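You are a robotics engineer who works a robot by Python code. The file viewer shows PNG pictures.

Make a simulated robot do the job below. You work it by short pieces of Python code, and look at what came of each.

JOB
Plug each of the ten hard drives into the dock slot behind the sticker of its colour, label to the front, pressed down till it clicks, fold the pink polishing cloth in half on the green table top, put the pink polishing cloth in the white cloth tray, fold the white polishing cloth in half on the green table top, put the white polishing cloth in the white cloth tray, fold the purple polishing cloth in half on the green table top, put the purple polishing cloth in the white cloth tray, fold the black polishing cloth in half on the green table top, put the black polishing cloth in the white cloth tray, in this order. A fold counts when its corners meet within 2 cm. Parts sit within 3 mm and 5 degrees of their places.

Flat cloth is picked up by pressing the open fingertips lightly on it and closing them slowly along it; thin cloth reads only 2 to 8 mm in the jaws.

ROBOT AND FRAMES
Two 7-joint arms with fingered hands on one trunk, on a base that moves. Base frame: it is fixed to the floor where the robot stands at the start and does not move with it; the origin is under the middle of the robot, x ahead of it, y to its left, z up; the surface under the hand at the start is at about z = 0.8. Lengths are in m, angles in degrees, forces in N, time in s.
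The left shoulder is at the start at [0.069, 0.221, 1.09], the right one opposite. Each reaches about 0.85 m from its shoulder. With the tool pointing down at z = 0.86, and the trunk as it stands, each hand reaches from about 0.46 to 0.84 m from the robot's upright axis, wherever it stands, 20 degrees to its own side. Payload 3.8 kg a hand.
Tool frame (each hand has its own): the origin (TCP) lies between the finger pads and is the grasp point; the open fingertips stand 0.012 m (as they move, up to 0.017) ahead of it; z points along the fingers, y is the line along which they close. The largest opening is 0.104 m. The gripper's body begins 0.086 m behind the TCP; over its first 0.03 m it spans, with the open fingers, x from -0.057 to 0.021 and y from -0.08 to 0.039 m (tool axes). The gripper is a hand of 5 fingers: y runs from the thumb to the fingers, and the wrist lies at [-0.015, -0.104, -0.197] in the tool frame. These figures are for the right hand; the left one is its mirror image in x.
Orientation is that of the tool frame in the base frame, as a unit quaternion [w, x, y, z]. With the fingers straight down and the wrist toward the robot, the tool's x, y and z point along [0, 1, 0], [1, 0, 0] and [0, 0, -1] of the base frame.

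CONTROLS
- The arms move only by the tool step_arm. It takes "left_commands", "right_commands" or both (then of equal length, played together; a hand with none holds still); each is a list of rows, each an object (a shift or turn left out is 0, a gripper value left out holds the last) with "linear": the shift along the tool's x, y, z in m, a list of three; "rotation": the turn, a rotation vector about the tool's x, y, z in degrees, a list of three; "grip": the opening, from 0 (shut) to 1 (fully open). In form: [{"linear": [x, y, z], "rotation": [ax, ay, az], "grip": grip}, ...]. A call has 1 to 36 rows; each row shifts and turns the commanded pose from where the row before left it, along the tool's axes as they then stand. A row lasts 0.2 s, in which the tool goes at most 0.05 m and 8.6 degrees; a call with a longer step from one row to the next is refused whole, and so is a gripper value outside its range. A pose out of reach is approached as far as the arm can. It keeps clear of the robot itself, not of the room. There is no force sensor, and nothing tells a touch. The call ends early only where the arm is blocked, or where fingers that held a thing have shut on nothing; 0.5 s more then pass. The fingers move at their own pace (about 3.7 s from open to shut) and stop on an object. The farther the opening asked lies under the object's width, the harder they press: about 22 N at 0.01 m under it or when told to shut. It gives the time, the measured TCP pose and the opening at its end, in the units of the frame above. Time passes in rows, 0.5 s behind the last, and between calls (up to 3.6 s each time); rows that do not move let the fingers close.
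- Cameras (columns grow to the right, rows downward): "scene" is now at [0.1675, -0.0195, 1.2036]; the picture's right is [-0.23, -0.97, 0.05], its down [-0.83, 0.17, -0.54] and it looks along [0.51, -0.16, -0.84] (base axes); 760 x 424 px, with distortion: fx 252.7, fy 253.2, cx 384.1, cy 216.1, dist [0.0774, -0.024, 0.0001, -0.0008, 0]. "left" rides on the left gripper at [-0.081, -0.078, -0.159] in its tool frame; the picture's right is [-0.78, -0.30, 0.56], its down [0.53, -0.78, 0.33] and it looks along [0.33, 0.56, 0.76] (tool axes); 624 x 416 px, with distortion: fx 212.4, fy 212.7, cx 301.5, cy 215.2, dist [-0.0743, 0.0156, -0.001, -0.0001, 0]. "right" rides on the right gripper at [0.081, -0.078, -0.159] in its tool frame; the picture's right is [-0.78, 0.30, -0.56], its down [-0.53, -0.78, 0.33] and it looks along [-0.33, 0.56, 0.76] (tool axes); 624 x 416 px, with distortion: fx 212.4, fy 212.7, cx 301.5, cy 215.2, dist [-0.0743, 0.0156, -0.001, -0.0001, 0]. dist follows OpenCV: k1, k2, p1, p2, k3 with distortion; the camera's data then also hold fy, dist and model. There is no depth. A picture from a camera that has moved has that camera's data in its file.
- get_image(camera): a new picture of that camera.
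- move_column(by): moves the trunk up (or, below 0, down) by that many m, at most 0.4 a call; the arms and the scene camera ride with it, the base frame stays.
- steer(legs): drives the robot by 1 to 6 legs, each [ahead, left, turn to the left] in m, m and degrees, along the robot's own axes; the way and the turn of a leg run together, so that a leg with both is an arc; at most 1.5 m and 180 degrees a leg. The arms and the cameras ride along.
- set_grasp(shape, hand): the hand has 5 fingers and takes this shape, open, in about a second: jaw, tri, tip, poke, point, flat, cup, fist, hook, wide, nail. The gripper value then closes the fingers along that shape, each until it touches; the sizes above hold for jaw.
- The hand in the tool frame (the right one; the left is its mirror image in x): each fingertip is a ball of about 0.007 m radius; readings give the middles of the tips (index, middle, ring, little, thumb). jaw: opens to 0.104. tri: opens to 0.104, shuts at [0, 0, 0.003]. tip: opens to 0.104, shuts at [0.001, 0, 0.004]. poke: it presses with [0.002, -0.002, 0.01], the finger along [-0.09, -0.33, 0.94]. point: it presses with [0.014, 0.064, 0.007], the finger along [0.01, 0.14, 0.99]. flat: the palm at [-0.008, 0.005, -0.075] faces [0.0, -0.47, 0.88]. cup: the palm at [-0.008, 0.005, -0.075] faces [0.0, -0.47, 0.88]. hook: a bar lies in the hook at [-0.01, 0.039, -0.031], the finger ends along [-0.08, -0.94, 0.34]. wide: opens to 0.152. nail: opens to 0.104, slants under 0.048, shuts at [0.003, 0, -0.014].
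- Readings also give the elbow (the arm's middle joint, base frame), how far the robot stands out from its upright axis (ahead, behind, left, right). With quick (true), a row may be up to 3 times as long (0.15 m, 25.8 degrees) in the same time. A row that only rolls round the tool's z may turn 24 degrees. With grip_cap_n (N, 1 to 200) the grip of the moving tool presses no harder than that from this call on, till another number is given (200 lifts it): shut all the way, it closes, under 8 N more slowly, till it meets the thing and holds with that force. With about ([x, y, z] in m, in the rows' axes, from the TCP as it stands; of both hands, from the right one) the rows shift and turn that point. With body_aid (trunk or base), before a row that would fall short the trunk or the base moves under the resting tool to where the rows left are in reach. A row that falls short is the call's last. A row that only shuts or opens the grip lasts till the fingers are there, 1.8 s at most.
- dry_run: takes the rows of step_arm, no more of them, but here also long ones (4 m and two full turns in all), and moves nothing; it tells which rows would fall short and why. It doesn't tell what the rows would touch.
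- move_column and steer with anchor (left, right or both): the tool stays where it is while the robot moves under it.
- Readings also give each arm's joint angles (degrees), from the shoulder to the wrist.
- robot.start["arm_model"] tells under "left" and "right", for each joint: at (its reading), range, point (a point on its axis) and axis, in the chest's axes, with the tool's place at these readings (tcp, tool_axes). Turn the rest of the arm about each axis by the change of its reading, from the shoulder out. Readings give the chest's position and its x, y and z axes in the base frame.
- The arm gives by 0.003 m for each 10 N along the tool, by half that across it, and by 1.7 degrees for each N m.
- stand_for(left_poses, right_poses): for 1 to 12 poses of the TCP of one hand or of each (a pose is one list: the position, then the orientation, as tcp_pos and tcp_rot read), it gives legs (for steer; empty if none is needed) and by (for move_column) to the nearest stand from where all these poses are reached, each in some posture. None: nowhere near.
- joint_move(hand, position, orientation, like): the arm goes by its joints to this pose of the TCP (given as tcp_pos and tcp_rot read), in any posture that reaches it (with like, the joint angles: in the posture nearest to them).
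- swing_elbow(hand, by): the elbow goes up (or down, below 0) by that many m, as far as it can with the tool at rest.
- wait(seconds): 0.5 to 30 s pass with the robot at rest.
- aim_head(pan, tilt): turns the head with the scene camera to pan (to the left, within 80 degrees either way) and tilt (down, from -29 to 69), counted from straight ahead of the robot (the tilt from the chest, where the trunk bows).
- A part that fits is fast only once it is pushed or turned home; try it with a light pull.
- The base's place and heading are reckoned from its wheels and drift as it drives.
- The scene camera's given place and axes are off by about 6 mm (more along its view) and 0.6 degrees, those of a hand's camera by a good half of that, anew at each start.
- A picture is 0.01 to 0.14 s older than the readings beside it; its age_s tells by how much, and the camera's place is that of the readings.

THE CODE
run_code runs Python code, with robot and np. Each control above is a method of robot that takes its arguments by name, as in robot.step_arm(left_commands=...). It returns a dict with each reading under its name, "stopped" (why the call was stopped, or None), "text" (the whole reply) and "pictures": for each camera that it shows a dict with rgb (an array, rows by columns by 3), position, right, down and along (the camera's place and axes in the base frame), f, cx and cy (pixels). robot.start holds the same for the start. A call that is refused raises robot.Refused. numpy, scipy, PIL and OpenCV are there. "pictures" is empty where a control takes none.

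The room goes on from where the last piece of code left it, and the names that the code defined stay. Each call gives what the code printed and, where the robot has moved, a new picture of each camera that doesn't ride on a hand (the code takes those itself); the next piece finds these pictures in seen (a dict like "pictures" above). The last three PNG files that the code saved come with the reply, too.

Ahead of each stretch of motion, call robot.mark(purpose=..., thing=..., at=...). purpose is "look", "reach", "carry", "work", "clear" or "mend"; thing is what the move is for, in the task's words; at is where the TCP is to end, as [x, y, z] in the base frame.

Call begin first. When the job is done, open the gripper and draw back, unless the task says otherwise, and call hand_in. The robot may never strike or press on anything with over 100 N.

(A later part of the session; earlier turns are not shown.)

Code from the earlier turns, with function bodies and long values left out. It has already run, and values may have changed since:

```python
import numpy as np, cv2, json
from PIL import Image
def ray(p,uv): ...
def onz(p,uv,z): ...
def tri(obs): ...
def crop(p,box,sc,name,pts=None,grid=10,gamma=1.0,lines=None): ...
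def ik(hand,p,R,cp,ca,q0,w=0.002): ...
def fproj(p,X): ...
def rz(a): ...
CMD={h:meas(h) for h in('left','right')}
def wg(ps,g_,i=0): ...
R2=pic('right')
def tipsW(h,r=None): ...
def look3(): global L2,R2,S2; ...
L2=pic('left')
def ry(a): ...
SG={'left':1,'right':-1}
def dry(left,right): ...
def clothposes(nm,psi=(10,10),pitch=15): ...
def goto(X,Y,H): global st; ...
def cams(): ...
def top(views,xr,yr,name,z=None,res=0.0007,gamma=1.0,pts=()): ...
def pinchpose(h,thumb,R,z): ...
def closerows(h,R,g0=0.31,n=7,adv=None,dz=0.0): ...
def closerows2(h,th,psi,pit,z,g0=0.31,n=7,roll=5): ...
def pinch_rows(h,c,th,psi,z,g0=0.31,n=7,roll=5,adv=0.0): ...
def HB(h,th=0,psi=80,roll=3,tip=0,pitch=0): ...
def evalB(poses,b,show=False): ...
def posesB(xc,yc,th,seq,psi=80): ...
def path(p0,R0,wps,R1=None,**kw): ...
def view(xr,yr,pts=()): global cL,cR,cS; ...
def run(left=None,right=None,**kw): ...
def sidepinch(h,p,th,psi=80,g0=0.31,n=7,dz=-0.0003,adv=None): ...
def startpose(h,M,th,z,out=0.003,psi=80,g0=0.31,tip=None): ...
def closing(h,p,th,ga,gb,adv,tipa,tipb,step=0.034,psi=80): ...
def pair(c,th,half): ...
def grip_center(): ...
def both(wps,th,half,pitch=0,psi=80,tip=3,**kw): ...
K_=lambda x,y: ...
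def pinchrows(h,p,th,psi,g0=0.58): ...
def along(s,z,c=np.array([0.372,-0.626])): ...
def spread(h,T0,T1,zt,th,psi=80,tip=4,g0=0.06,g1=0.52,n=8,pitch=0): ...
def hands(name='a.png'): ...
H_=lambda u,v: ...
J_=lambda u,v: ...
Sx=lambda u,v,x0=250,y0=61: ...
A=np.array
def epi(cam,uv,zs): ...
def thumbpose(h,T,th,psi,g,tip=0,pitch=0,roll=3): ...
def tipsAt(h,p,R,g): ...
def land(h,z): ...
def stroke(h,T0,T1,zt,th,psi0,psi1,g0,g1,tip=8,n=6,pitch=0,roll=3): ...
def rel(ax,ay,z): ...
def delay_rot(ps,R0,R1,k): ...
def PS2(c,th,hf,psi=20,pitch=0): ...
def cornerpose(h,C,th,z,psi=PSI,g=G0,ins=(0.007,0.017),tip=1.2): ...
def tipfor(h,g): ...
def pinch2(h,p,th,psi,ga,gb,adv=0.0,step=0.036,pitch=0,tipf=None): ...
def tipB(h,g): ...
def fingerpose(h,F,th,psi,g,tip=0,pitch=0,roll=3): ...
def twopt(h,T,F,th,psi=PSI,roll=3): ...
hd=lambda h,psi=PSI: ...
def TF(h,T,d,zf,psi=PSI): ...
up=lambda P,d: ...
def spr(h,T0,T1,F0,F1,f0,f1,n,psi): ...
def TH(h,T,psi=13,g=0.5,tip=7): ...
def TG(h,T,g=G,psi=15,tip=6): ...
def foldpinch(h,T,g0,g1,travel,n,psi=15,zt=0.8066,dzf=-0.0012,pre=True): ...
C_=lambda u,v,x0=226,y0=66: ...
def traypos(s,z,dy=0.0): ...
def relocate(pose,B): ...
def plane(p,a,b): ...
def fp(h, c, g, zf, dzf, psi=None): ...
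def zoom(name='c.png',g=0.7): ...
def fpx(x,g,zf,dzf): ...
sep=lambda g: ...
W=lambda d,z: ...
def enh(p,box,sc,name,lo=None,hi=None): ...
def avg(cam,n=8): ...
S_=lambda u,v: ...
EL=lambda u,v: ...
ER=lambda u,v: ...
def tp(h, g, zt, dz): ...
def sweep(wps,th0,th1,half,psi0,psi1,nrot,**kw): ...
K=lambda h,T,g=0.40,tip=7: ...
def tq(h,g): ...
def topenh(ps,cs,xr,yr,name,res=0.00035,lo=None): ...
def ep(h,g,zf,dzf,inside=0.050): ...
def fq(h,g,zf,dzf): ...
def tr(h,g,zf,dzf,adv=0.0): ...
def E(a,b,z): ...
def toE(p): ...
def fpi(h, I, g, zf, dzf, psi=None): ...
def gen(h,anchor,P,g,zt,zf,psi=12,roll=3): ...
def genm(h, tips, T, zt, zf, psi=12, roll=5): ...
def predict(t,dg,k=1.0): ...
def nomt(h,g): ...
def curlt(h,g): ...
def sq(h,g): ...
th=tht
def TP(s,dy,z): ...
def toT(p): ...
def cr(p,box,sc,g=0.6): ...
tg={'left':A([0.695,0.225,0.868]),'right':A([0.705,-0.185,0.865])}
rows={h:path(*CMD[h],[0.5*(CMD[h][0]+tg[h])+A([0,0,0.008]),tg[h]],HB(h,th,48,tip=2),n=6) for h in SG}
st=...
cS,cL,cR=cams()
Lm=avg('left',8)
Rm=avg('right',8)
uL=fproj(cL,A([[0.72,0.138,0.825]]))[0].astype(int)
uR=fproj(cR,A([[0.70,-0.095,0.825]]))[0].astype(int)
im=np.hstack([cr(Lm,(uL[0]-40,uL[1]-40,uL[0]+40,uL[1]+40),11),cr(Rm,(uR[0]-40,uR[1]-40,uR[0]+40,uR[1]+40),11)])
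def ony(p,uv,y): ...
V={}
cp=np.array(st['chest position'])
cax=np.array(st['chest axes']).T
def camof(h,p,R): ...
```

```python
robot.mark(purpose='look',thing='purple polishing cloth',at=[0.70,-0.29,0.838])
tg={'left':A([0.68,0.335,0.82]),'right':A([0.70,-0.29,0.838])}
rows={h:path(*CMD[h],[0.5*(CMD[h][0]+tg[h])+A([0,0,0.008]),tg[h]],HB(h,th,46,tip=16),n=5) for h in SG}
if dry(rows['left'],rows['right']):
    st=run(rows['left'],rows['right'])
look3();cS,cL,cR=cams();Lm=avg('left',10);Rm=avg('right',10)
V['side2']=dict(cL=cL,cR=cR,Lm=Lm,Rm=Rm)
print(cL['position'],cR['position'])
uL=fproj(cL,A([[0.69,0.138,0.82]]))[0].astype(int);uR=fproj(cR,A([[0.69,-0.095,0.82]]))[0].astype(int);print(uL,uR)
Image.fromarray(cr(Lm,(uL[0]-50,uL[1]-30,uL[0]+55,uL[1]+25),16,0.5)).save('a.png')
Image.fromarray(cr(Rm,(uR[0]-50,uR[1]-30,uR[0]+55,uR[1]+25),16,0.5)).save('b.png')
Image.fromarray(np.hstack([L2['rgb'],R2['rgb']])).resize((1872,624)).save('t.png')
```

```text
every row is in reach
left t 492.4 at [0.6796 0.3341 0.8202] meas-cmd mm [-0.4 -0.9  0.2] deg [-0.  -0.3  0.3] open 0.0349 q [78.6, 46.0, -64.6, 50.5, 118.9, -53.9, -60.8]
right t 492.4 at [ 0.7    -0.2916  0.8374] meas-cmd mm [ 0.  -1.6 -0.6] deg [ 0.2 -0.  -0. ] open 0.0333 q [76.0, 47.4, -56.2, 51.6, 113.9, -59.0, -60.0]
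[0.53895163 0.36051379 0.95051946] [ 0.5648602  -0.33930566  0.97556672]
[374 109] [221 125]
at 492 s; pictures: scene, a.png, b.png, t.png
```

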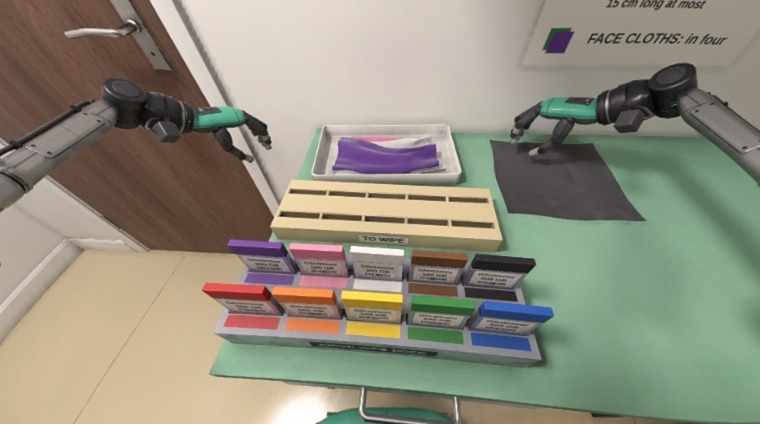

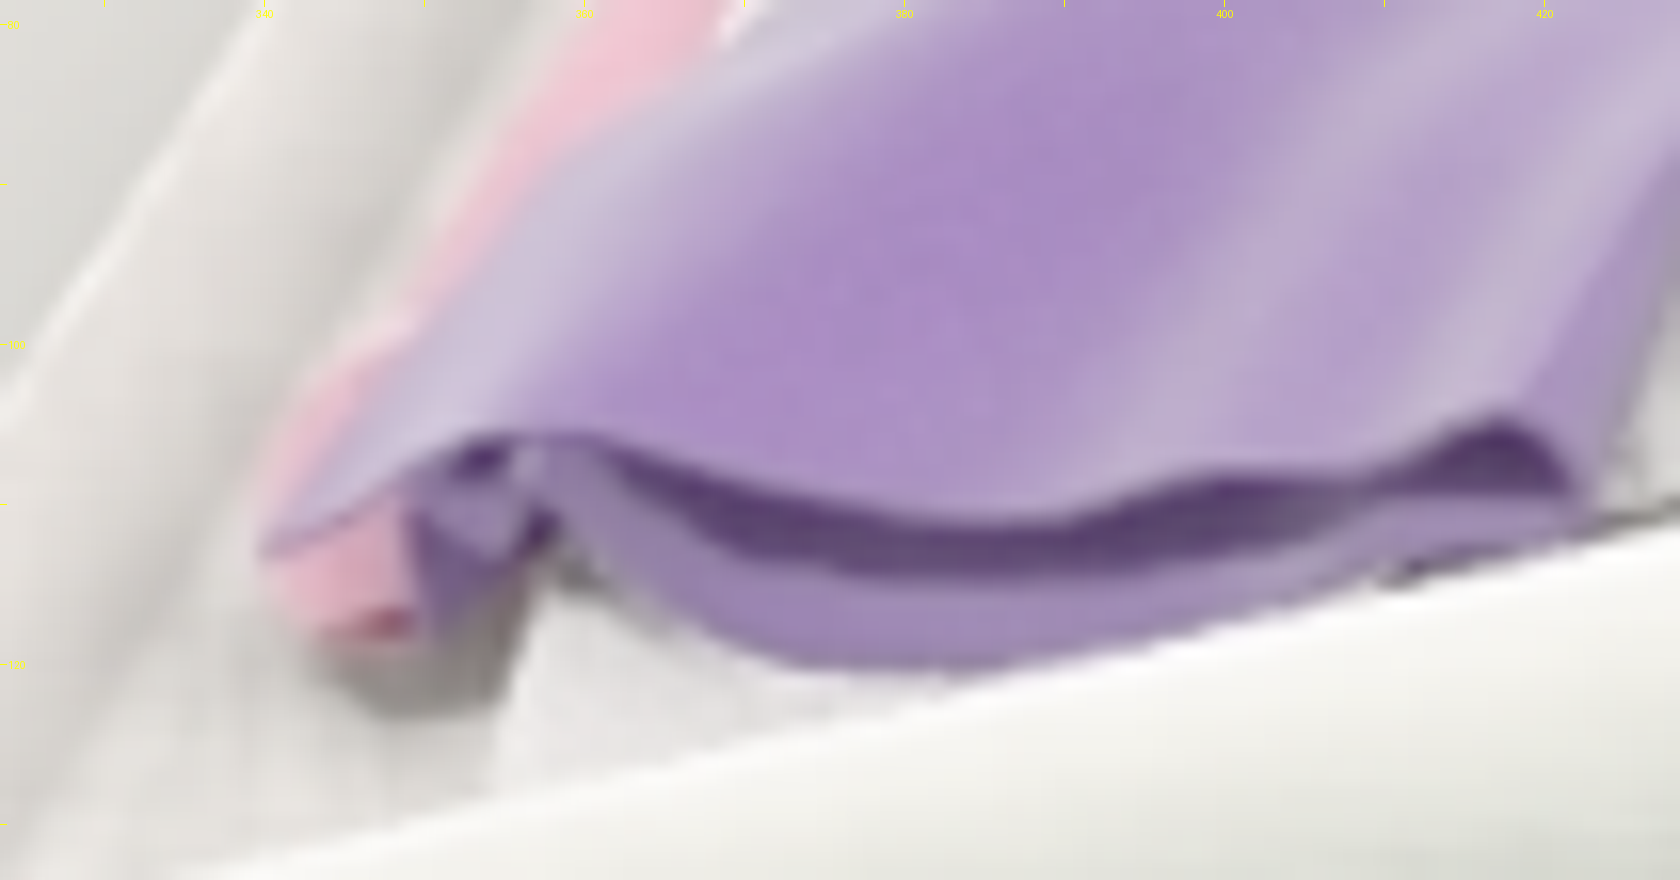

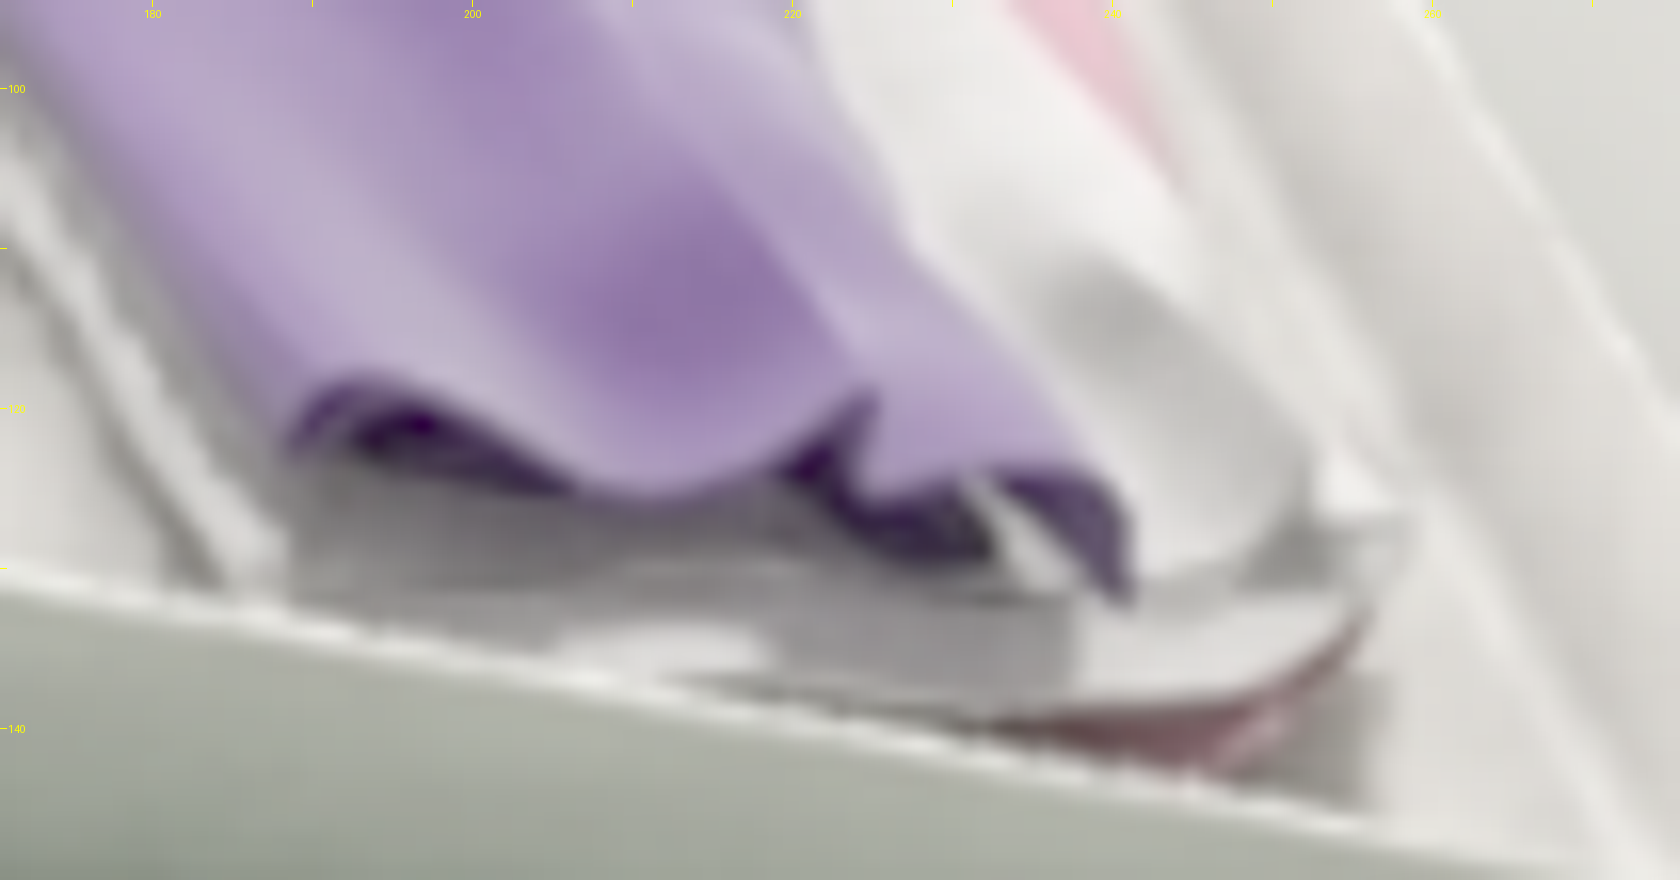

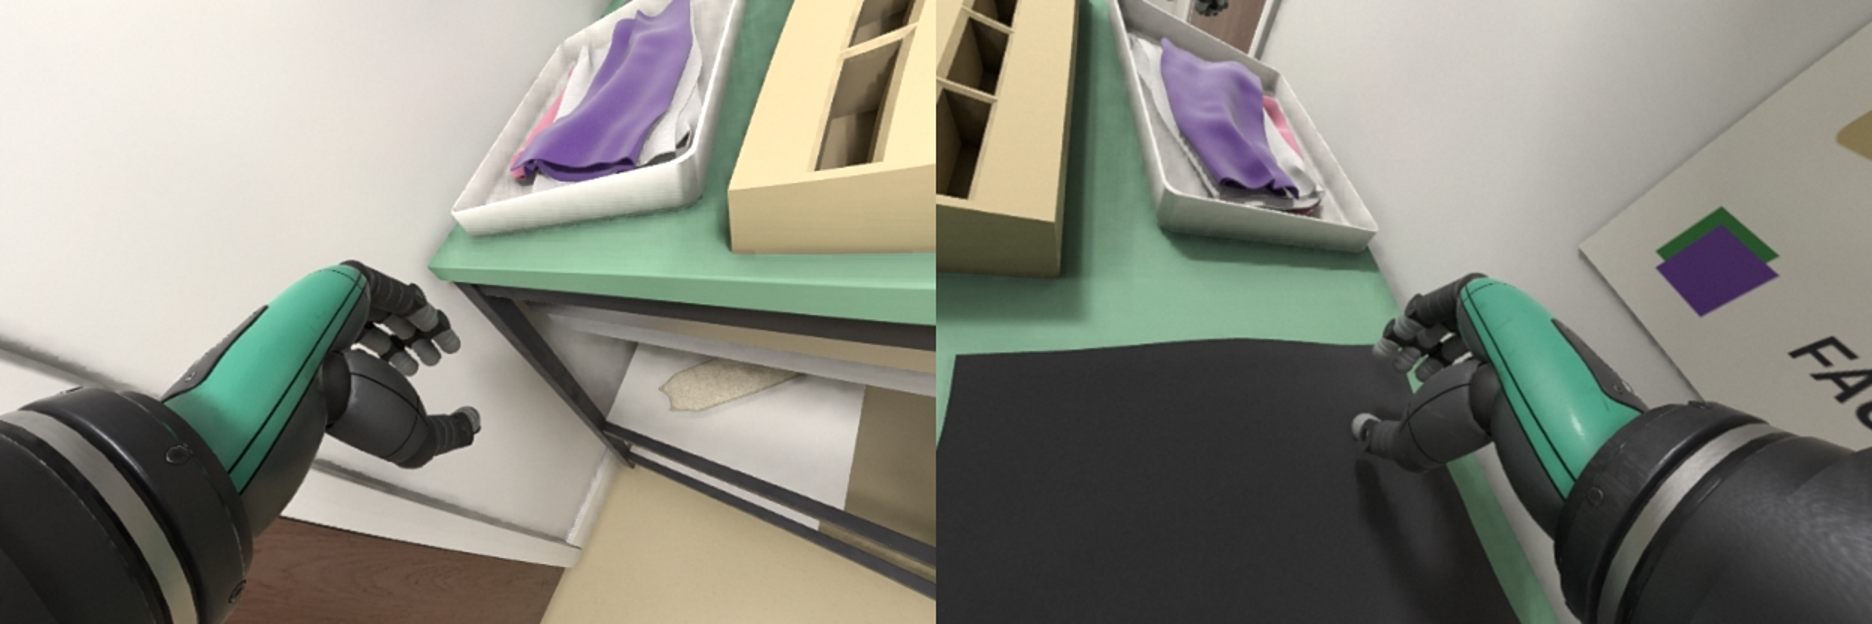

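```python
s1,s2=V['side1'],V['side2']
for nm,a,b in (('Ltop',(317.5,187),(339.5,113)),('Lbot',(329.5,195),(350,118.5)),('B',(328,190),(349,108.5)),('A',(336,189),(357,106.5)),('Lfold',(407,212),(423,110))):
    print(nm,tri([(s1['cL'],a),(s2['cL'],b)]))
for nm,a,b in (('Rtop',(265,192.5),(241,132)),('Rcrest',(262,186.5),(237,123.5)),('Rw',(246,186),(225,118.5)),('Rfold',(206.5,196),(188.5,123.5)),('whiteR',(207.5,214),(186,133))):
    print(nm,tri([(s1['cR'],a),(s2['cR'],b)]))
for z in (0.806,0.812,0.818):print(z,onz(s2['cR'],A([232.5,129.5]),z),onz(s2['cR'],A([226,129]),z),onz(s2['cR'],A([193,122.]),z))
```

```text
Ltop (array([0.73657049, 0.14112788, 0.83018053]), [array([-0.8,  0.1]), array([ 0.7, -0.1])])
Lbot (array([0.72185773, 0.14557563, 0.82098583]), [array([-0.8,  0.1]), array([ 0.7, -0.1])])
B (array([0.71626111, 0.14540704, 0.83487613]), [array([-0.4,  0.1]), array([ 0.4, -0.1])])
A (array([0.7076259 , 0.14173475, 0.83248552]), [array([-0.1,  0. ]), array([ 0.1, -0. ])])
Lfold (array([0.63208937, 0.14788707, 0.81202158]), [array([-0.4,  0. ]), array([ 0.3, -0.1])])
Rtop (array([ 0.71741322, -0.09914516,  0.82009935]), [array([0., 0.]), array([-0., -0.])])
Rcrest (array([ 0.70931232, -0.09576018,  0.82920403]), [array([-0.7, -0.1]), array([0.7, 0.1])])
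Rw (array([ 0.689412  , -0.09685976,  0.83188464]), [array([0.3, 0. ]), array([-0.3, -0.1])])
Rfold (array([ 0.64996935, -0.09826226,  0.81276272]), [array([0., 0.]), array([-0., -0.])])
whiteR (array([ 0.64529303, -0.11948757,  0.813971  ]), [array([-2.1, -0.2]), array([2. , 0.5])])
0.806 [ 0.71747772 -0.07666053  0.806     ] [ 0.7063936  -0.07962878  0.806     ] [ 0.66008414 -0.08267779  0.806     ]
0.812 [ 0.71207745 -0.08595405  0.812     ] [ 0.70138554 -0.08881726  0.812     ] [ 0.65671471 -0.09175839  0.812     ]
0.818 [ 0.70667719 -0.09524756  0.818     ] [ 0.69637748 -0.09800575  0.818     ] [ 0.65334528 -0.10083899  0.818     ]
at 492 s; pictures: none, as the robot has not moved
```

```python
for a,b in (((280,177),(252.5,123)),((274,184),(247,130)),((267,185.3),(242,131)),((286.5,179.5),(258,126.5))):
    print(tri([(s1['cR'],a),(s2['cR'],b)]))
C=A([onz(s2['cR'],A([232.5,129.5]),z) for z in (0.804,0.808,0.811,0.814,0.817,0.82)])
print(np.round(fproj(s1['cR'],C),1),np.round(np.linalg.norm(C-A([0.7174,-0.0991,0.8201]),axis=1),4))
def enh2(p,box,sc,lo,hi,pts=None):
    q_=dict(p);a=p['rgb'].astype(float);q_['rgb']=(np.clip((a-lo)/(hi-lo),0,1)*255).astype(np.uint8);crop(q_,box,sc,'t.png',pts=pts,grid=5);return np.array(Image.open('t.png').convert('RGB'))
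Image.fromarray(enh2(s1['Rm'],(230,175,280,205),30,10,150,fproj(s1['cR'],C))).save('a.png')
Image.fromarray(enh2(s2['Rm'],(210,112,255,142),30,0,130)).save('t.png')
```

```text
(array([ 0.73927784, -0.08132708,  0.82846611]), [array([-0.5, -0.1]), array([0.4, 0.1])])
(array([ 0.73464181, -0.08505301,  0.81703747]), [array([-0.7, -0.1]), array([0.6, 0.1])])
(array([ 0.72731107, -0.08478749,  0.8128853 ]), [array([-0., -0.]), array([0., 0.])])
(array([ 0.74881719, -0.08403442,  0.82723457]), [array([-0.6, -0.1]), array([0.6, 0.1])])
[[256.9 181.2]
 [256.5 183.8]
 [256.3 185.7]
 [256.  187.8]
 [255.8 189.9]
 [255.5 192.1]] [0.0302 0.0229 0.0178 0.0137 0.0116 0.0125]
at 492 s; pictures: a.png, t.png
```

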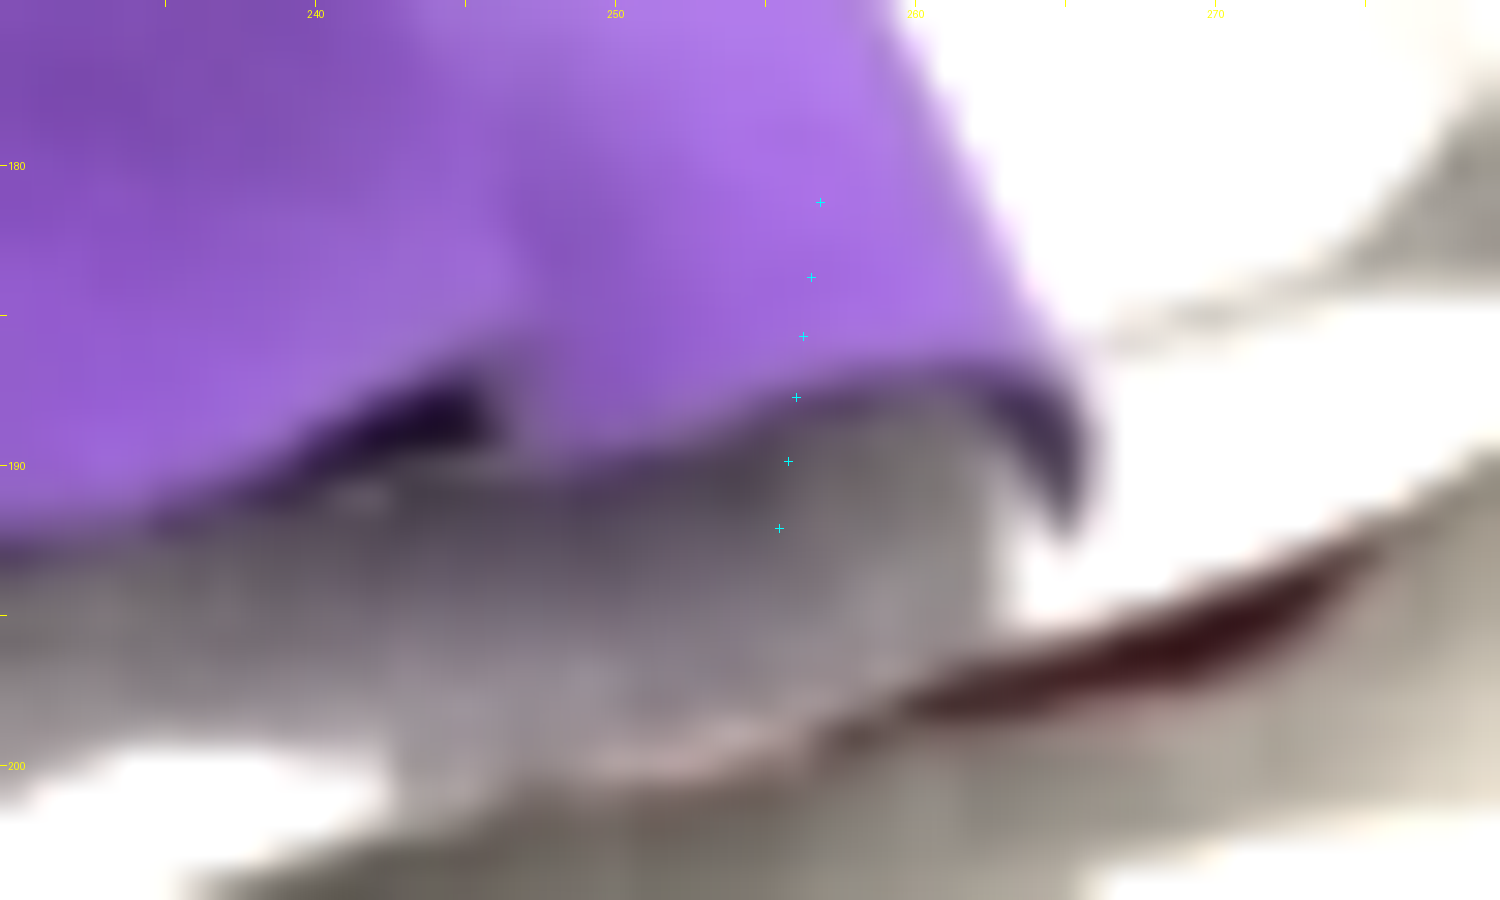

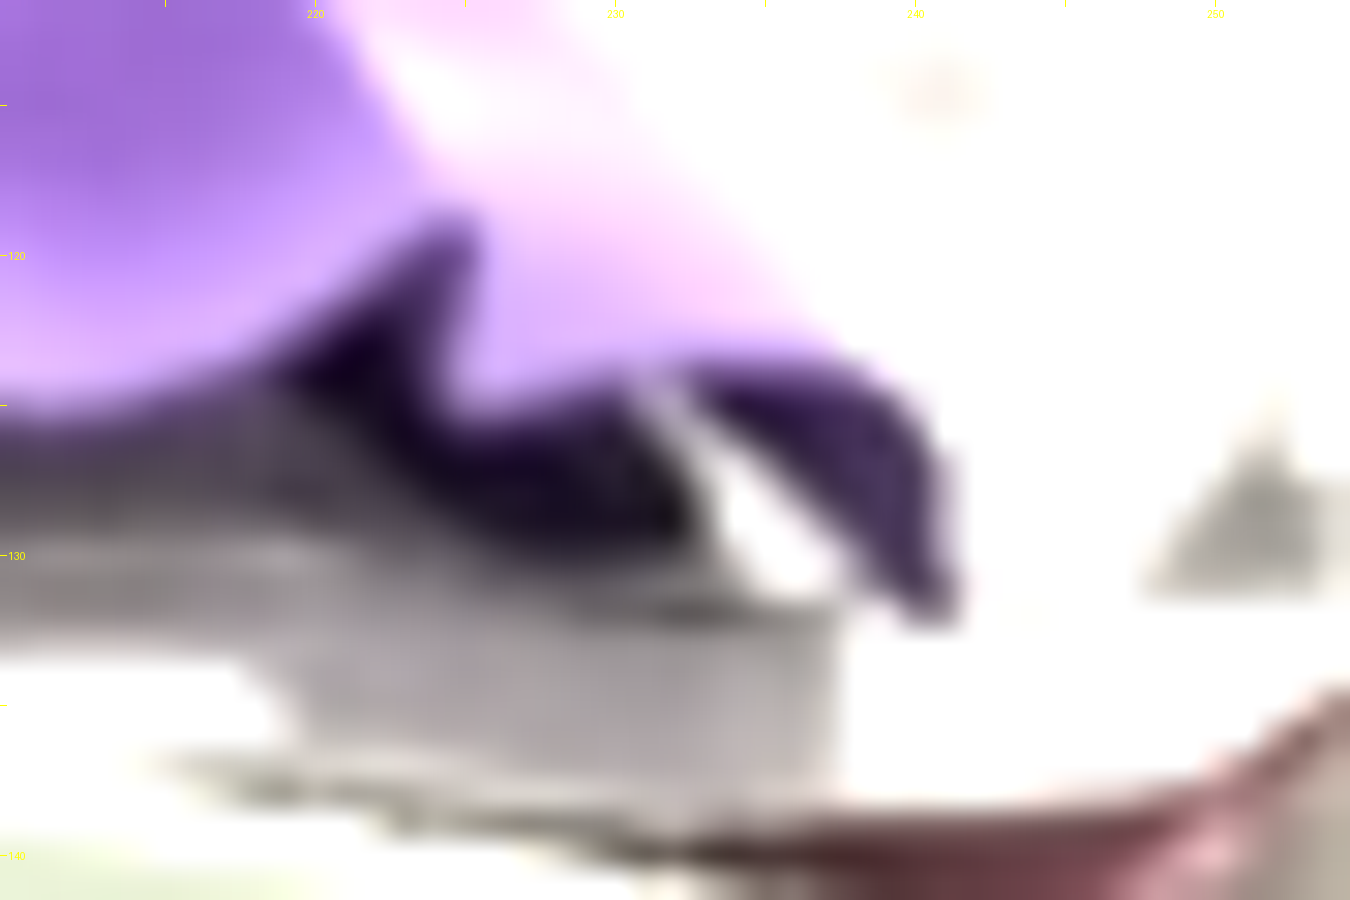

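```python
top([cS,cR],(0.48,0.82),(-0.54,-0.19),'b.png',gamma=0.6,res=0.0005)
```

```text
at 492 s; pictures: b.png
```

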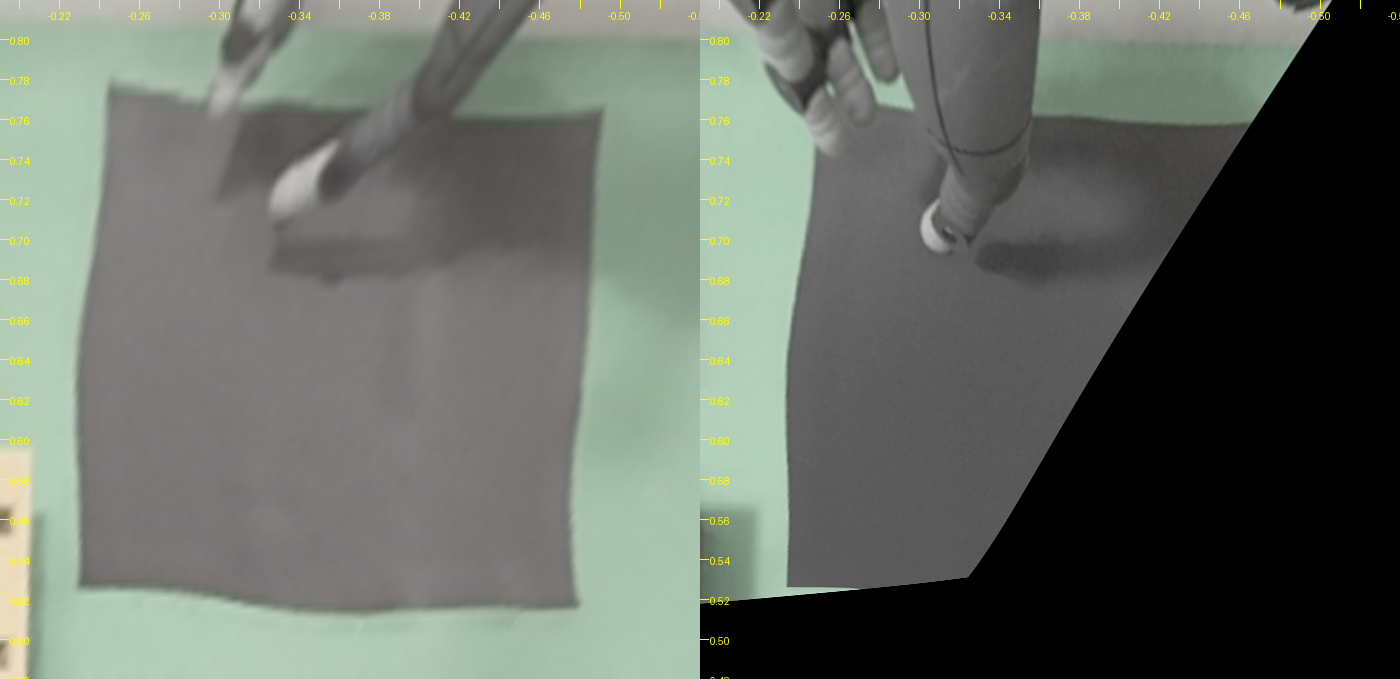

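```python
robot.mark(purpose='reach',thing='black polishing cloth',at=[0.645,-0.36,0.875])
bh=np.radians(st['robot x, y, heading'][2]);P=pair(rel(0.635,0,0.875),bh,0.103)
rows={'left':wg(path(*CMD['left'],[A([0.67,0.29,0.865]),A([0.65,0.21,0.878]),P['left']],HB('left',bh,12,tip=0),n=8),0.28),
      'right':wg(path(*CMD['right'],[A([0.685,-0.24,0.868]),A([0.66,-0.15,0.878]),P['right']],HB('right',bh,12,tip=0),n=8),0.28)}
if dry(rows['left'],rows['right']):
    st=run(rows['left'],rows['right'])
    goto(-0.005,-0.335,-2.5)
view((0.48,0.82),(-0.54,-0.19));print(grip_center())
top([cS,cL,cR],(0.48,0.82),(-0.54,-0.19),'b.png',gamma=0.6,res=0.0006)
```

```text
every row is in reach
left t 494.6 at [0.6272 0.1333 0.8756] meas-cmd mm [-0.1 -1.1  0.6] deg [0.2 0.2 0. ] open 0.0293 q [97.9, 40.7, -87.2, 92.0, 63.3, -60.9, 46.5]
right t 494.6 at [ 0.6377 -0.073   0.8755] meas-cmd mm [ 0.  -1.7  0.5] deg [ 0.3 -0.   0.2] open 0.0284 q [89.9, 39.3, -77.0, 91.8, 58.6, -65.1, 43.6]
base [-0.0058, -0.3476, -3.1] None
(array([ 0.62805, -0.37015,  0.8749 ]), np.float64(0.1032735929461157))
at 497 s; pictures: scene, a.png, c.png, b.png
```

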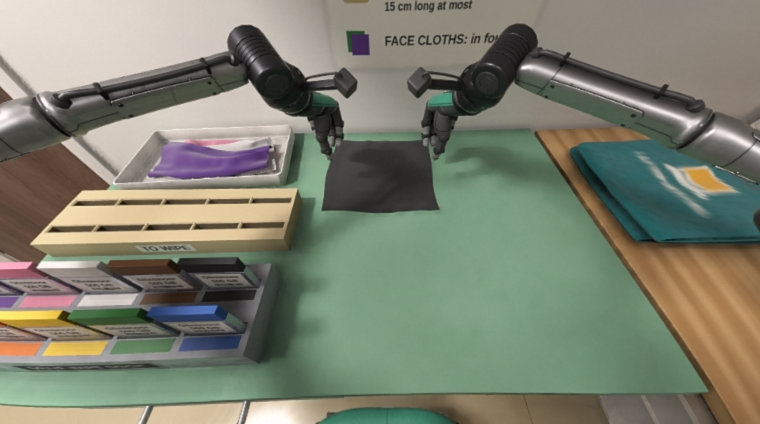

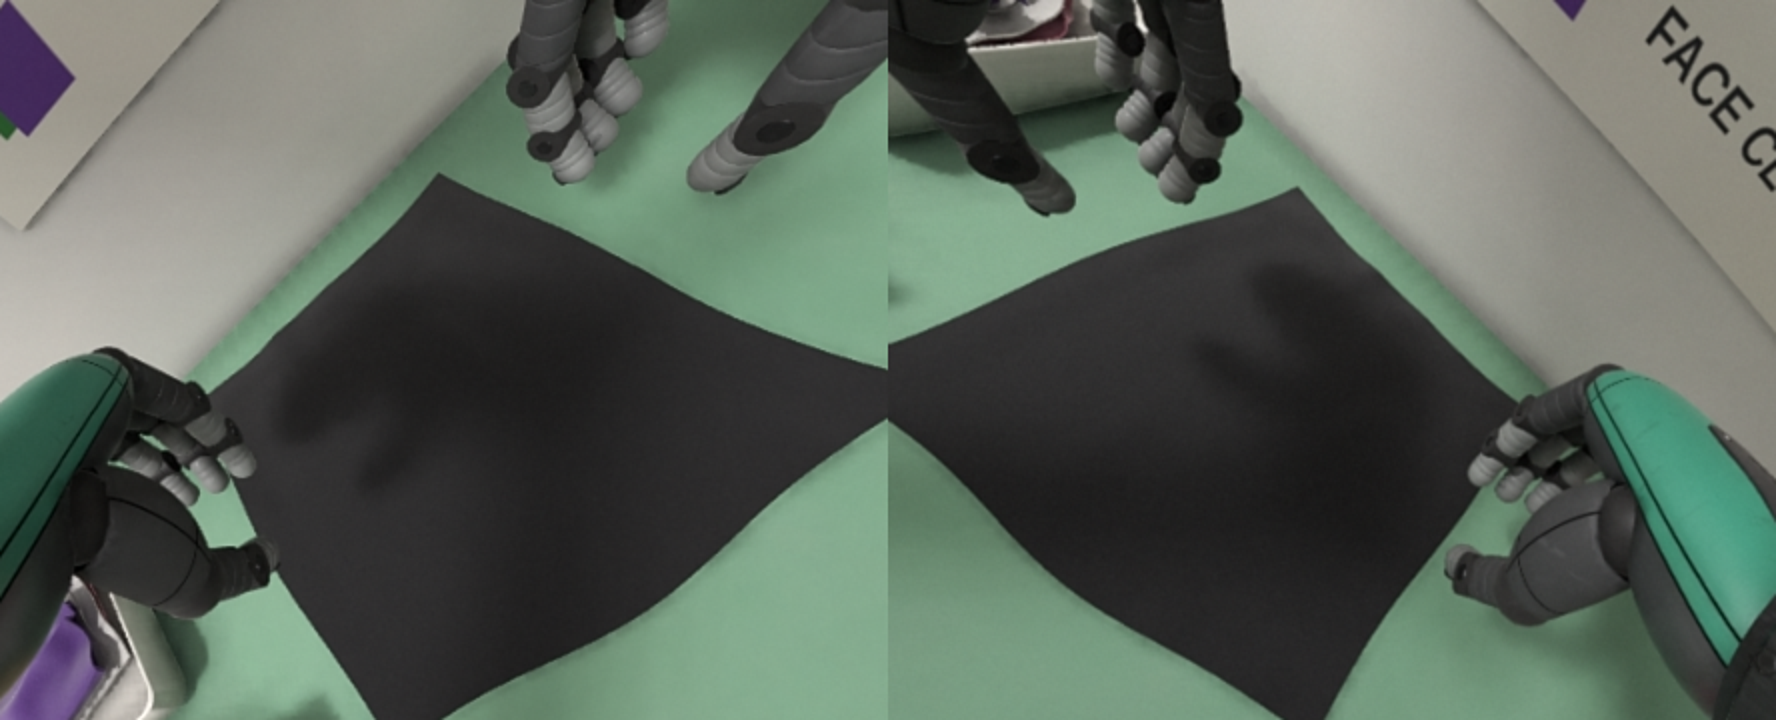

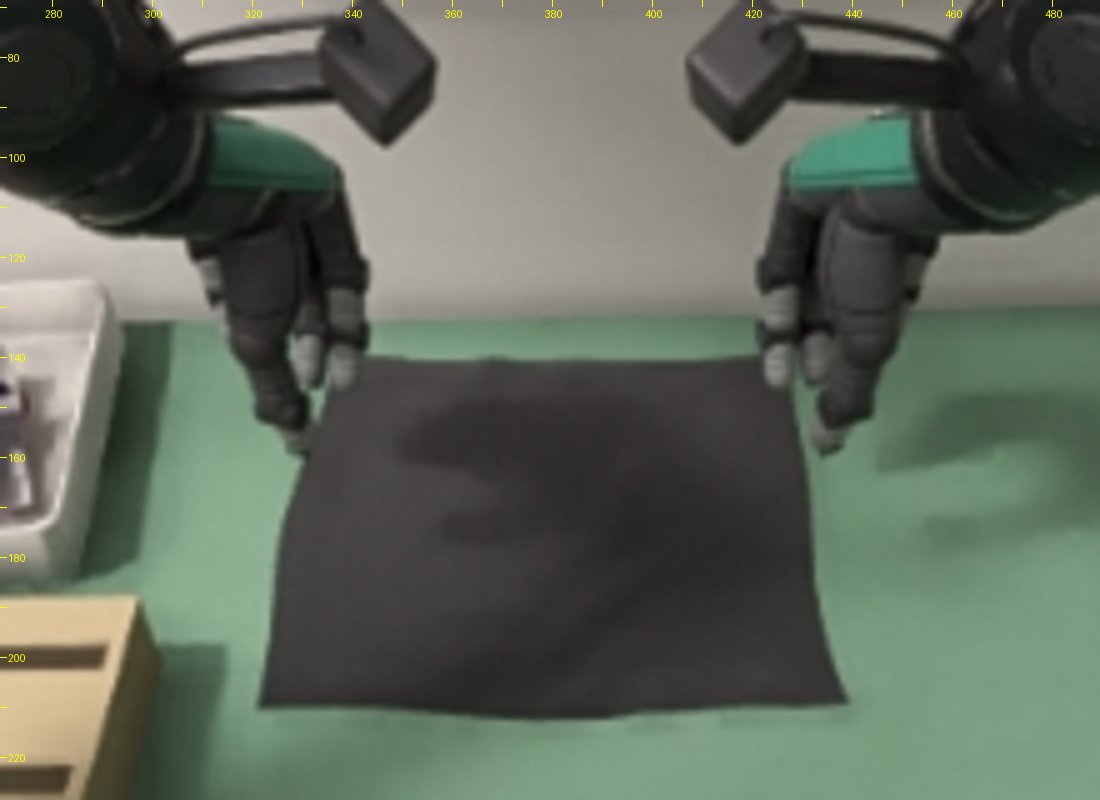

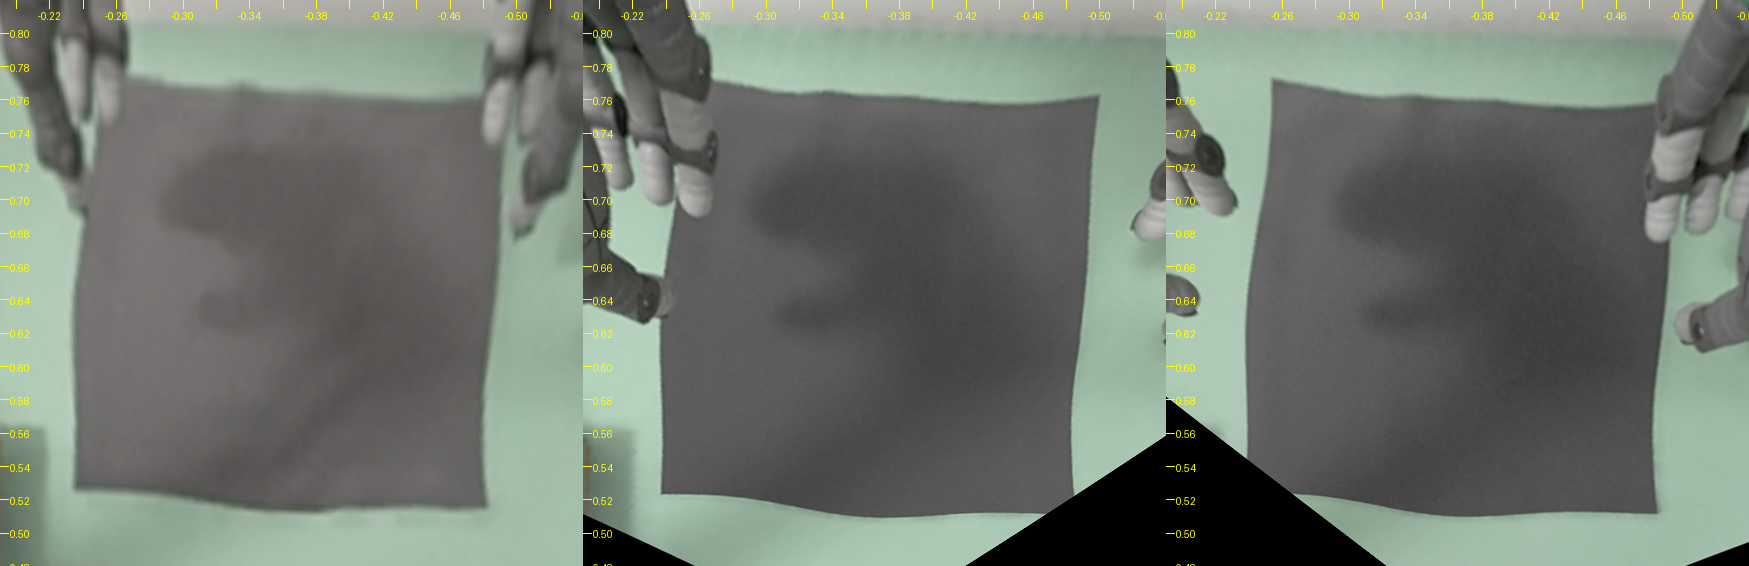

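```python
th=-0.05;ex=rz(th)[:,0];ey=rz(th)[:,1]
MID={'left':A([0.648,-0.2455,0]),'right':A([0.637,-0.493,0])}
I0={'left':MID['left']+ex*0.028-ey*0.027,'right':MID['right']+ex*0.028+ey*0.029}
print(I0)
robot.mark(purpose='reach',thing='black polishing cloth',at=[0.648,-0.37,0.808])
rows={}
for h in SG:
    b=gen(h,'index',I0[h],0.28,0.8057,0.8027,roll=2)
    rows[h]=path(*CMD[h],[b[0]+A([0,0,0.02]),b[0]+A([0,0,0.008])],b[1],n=4)+[(b[0]+A([0,0,0.003]),b[1]),b[:2],b[:2]]
st=run(rows['left'],rows['right'])
for h in SG:print(np.round(tipsW(h)[[0,1,2,4]],4).tolist())
view((0.48,0.82),(-0.54,-0.19))
top([cS,cL,cR],(0.48,0.82),(-0.54,-0.19),'b.png',gamma=0.6,res=0.0006)
```

```text
{'left': array([ 0.67461557, -0.27386567,  0.        ]), 'right': array([ 0.6664144 , -0.46543566,  0.        ])}
left t 498.5 at [ 0.6544 -0.2634  0.81  ] meas-cmd mm [-0.6 -1.1  2.3] deg [-0.2 -0.1 -0.2] open 0.0294 q [91.9, 36.2, -88.6, 82.2, 61.2, -55.0, 42.3]
right t 498.5 at [ 0.6459 -0.476   0.8099] meas-cmd mm [ 0.1 -1.   2.2] deg [ 0.2 -0.1  0.2] open 0.0284 q [85.3, 33.5, -78.8, 80.8, 56.2, -60.2, 40.2]
[[0.673, -0.2745, 0.8056], [0.6795, -0.2587, 0.8055], [0.683, -0.2421, 0.8086], [0.6315, -0.2573, 0.8076]]
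[[0.6655, -0.4672, 0.8052], [0.669, -0.4828, 0.8045], [0.6725, -0.4991, 0.8089], [0.623, -0.4801, 0.8078]]
at 499 s; pictures: scene, a.png, c.png, b.png
```

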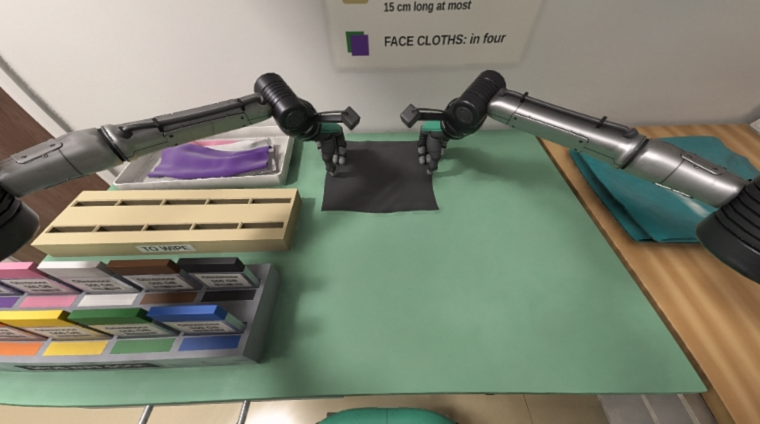

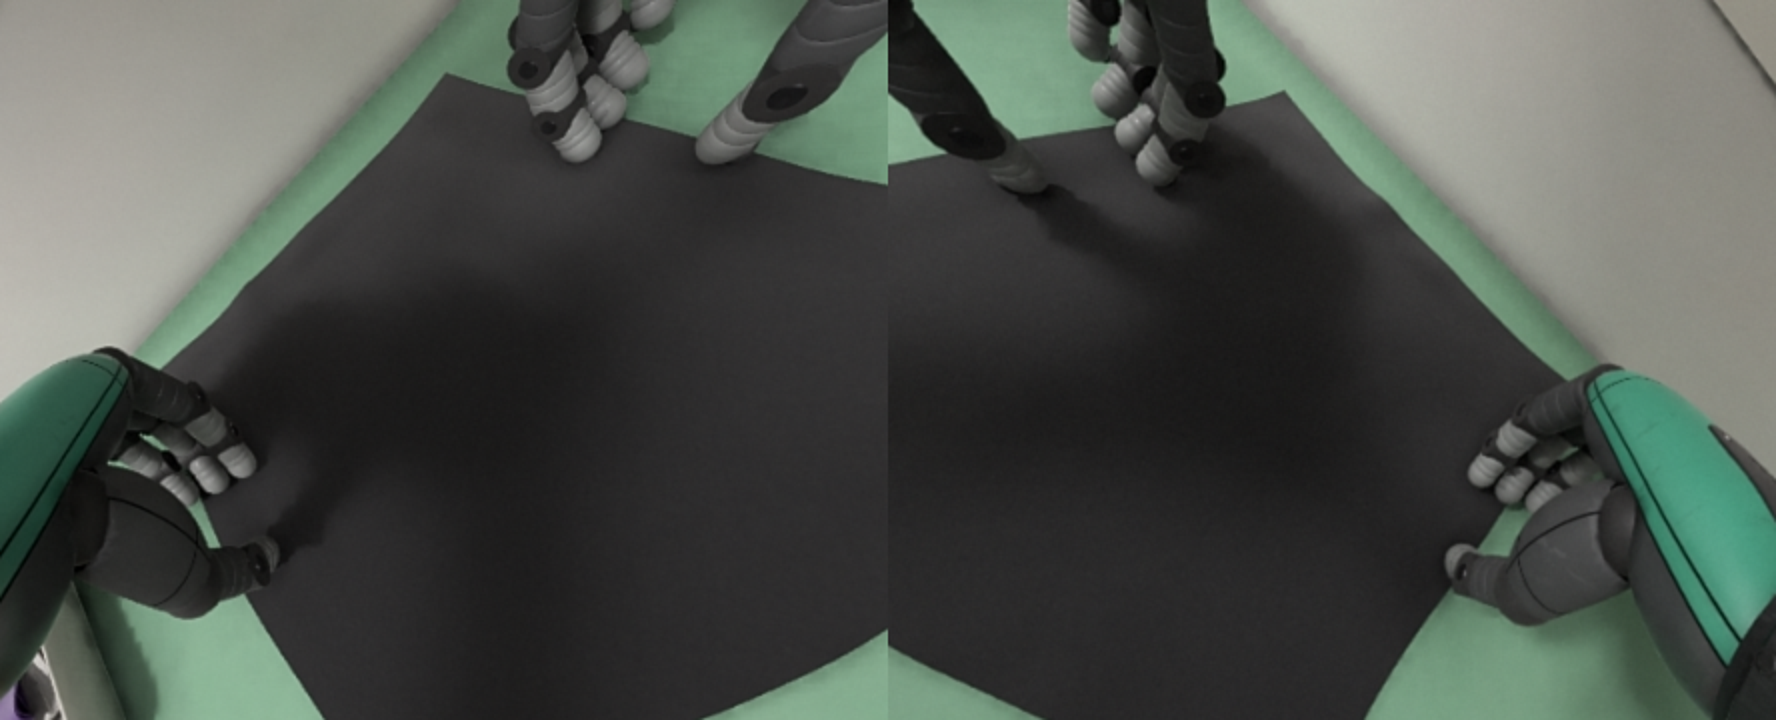

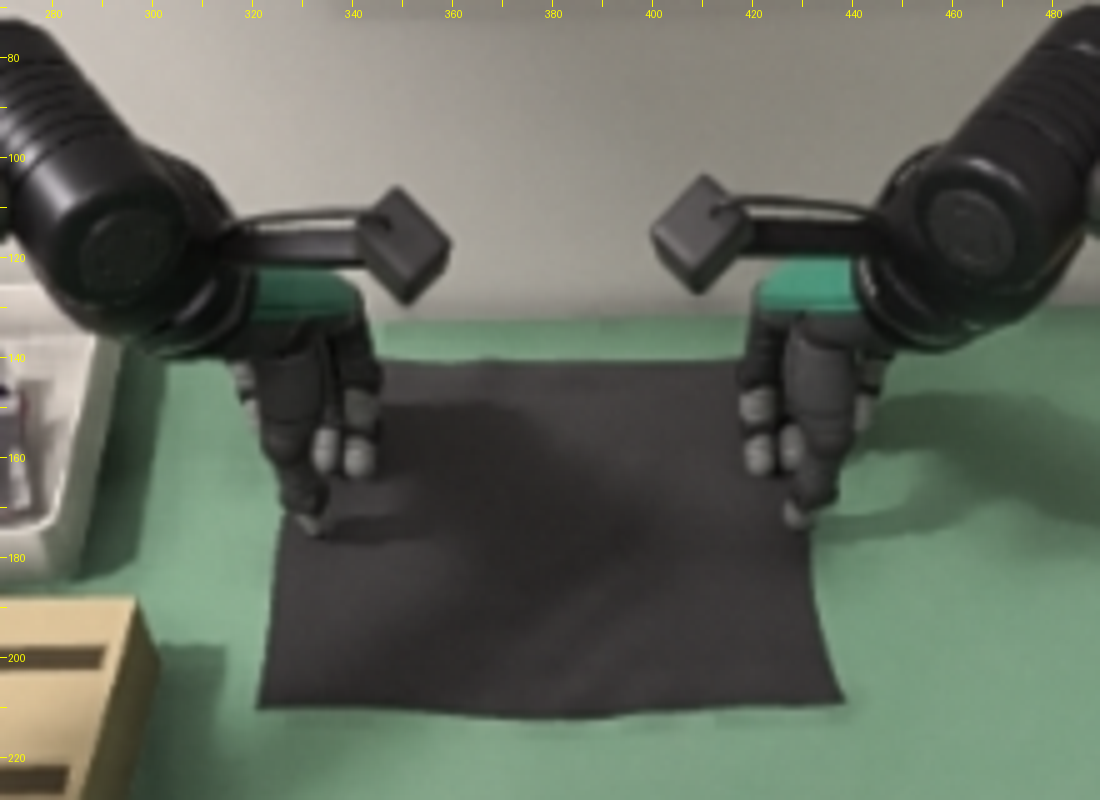

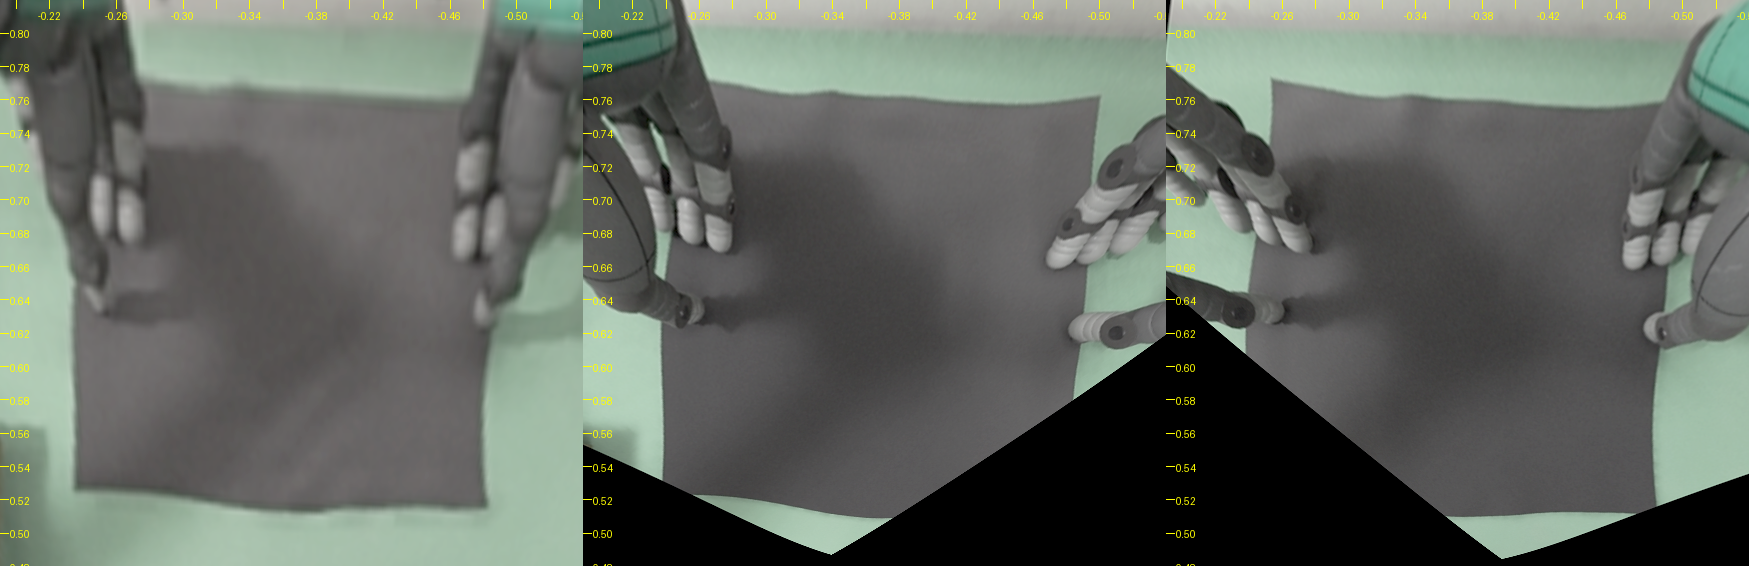

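```python
robot.mark(purpose='work',thing='black polishing cloth',at=[0.615,-0.368,0.808])
rows={}
for h in SG:
    rows[h]=[gen(h,'index',I0[h]-ex*d+(ey*d*0.06 if h=='right' else 0),0.28,0.8056,0.8019,roll=2)[:2] for d in (0.001,0.006,0.012,0.018,0.024,0.03,0.035)]
st=run(rows['left'],rows['right'])
for h in SG:print(np.round(tipsW(h)[[0,1,2,4]],4).tolist())
def viewk(xr=(0.48,0.80),yr=(-0.55,-0.20)):
    view(xr,yr);top([cS,cL,cR],xr,yr,'b.png',gamma=0.5,res=0.0006)
    a=np.hstack([L2['rgb'][:,180:],R2['rgb'][:,:444]]);Image.fromarray((255*(a/255.)**0.55).astype(np.uint8)).resize((1776,832),Image.BICUBIC).save('a.png')
viewk()
```

```text
left t 500.4 at [ 0.6212 -0.2619  0.8106] meas-cmd mm [ 1.1 -1.3  3.3] deg [ 0.2 -0.7 -0.3] open 0.0286 q [92.7, 40.6, -90.5, 91.4, 58.9, -57.0, 47.7]
right t 500.4 at [ 0.6127 -0.4724  0.8103] meas-cmd mm [ 1.7 -1.3  3. ] deg [ 0.4 -0.6  0.1] open 0.0282 q [84.7, 37.9, -79.8, 90.2, 54.4, -62.1, 45.6]
[[0.6398, -0.273, 0.8059], [0.6442, -0.2567, 0.8047], [0.6498, -0.2406, 0.8093], [0.5983, -0.2558, 0.8084]]
[[0.6336, -0.463, 0.8059], [0.6345, -0.4801, 0.8055], [0.6392, -0.4956, 0.8091], [0.5897, -0.4764, 0.8083]]
at 500 s; pictures: scene, c.png, b.png, a.png
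```

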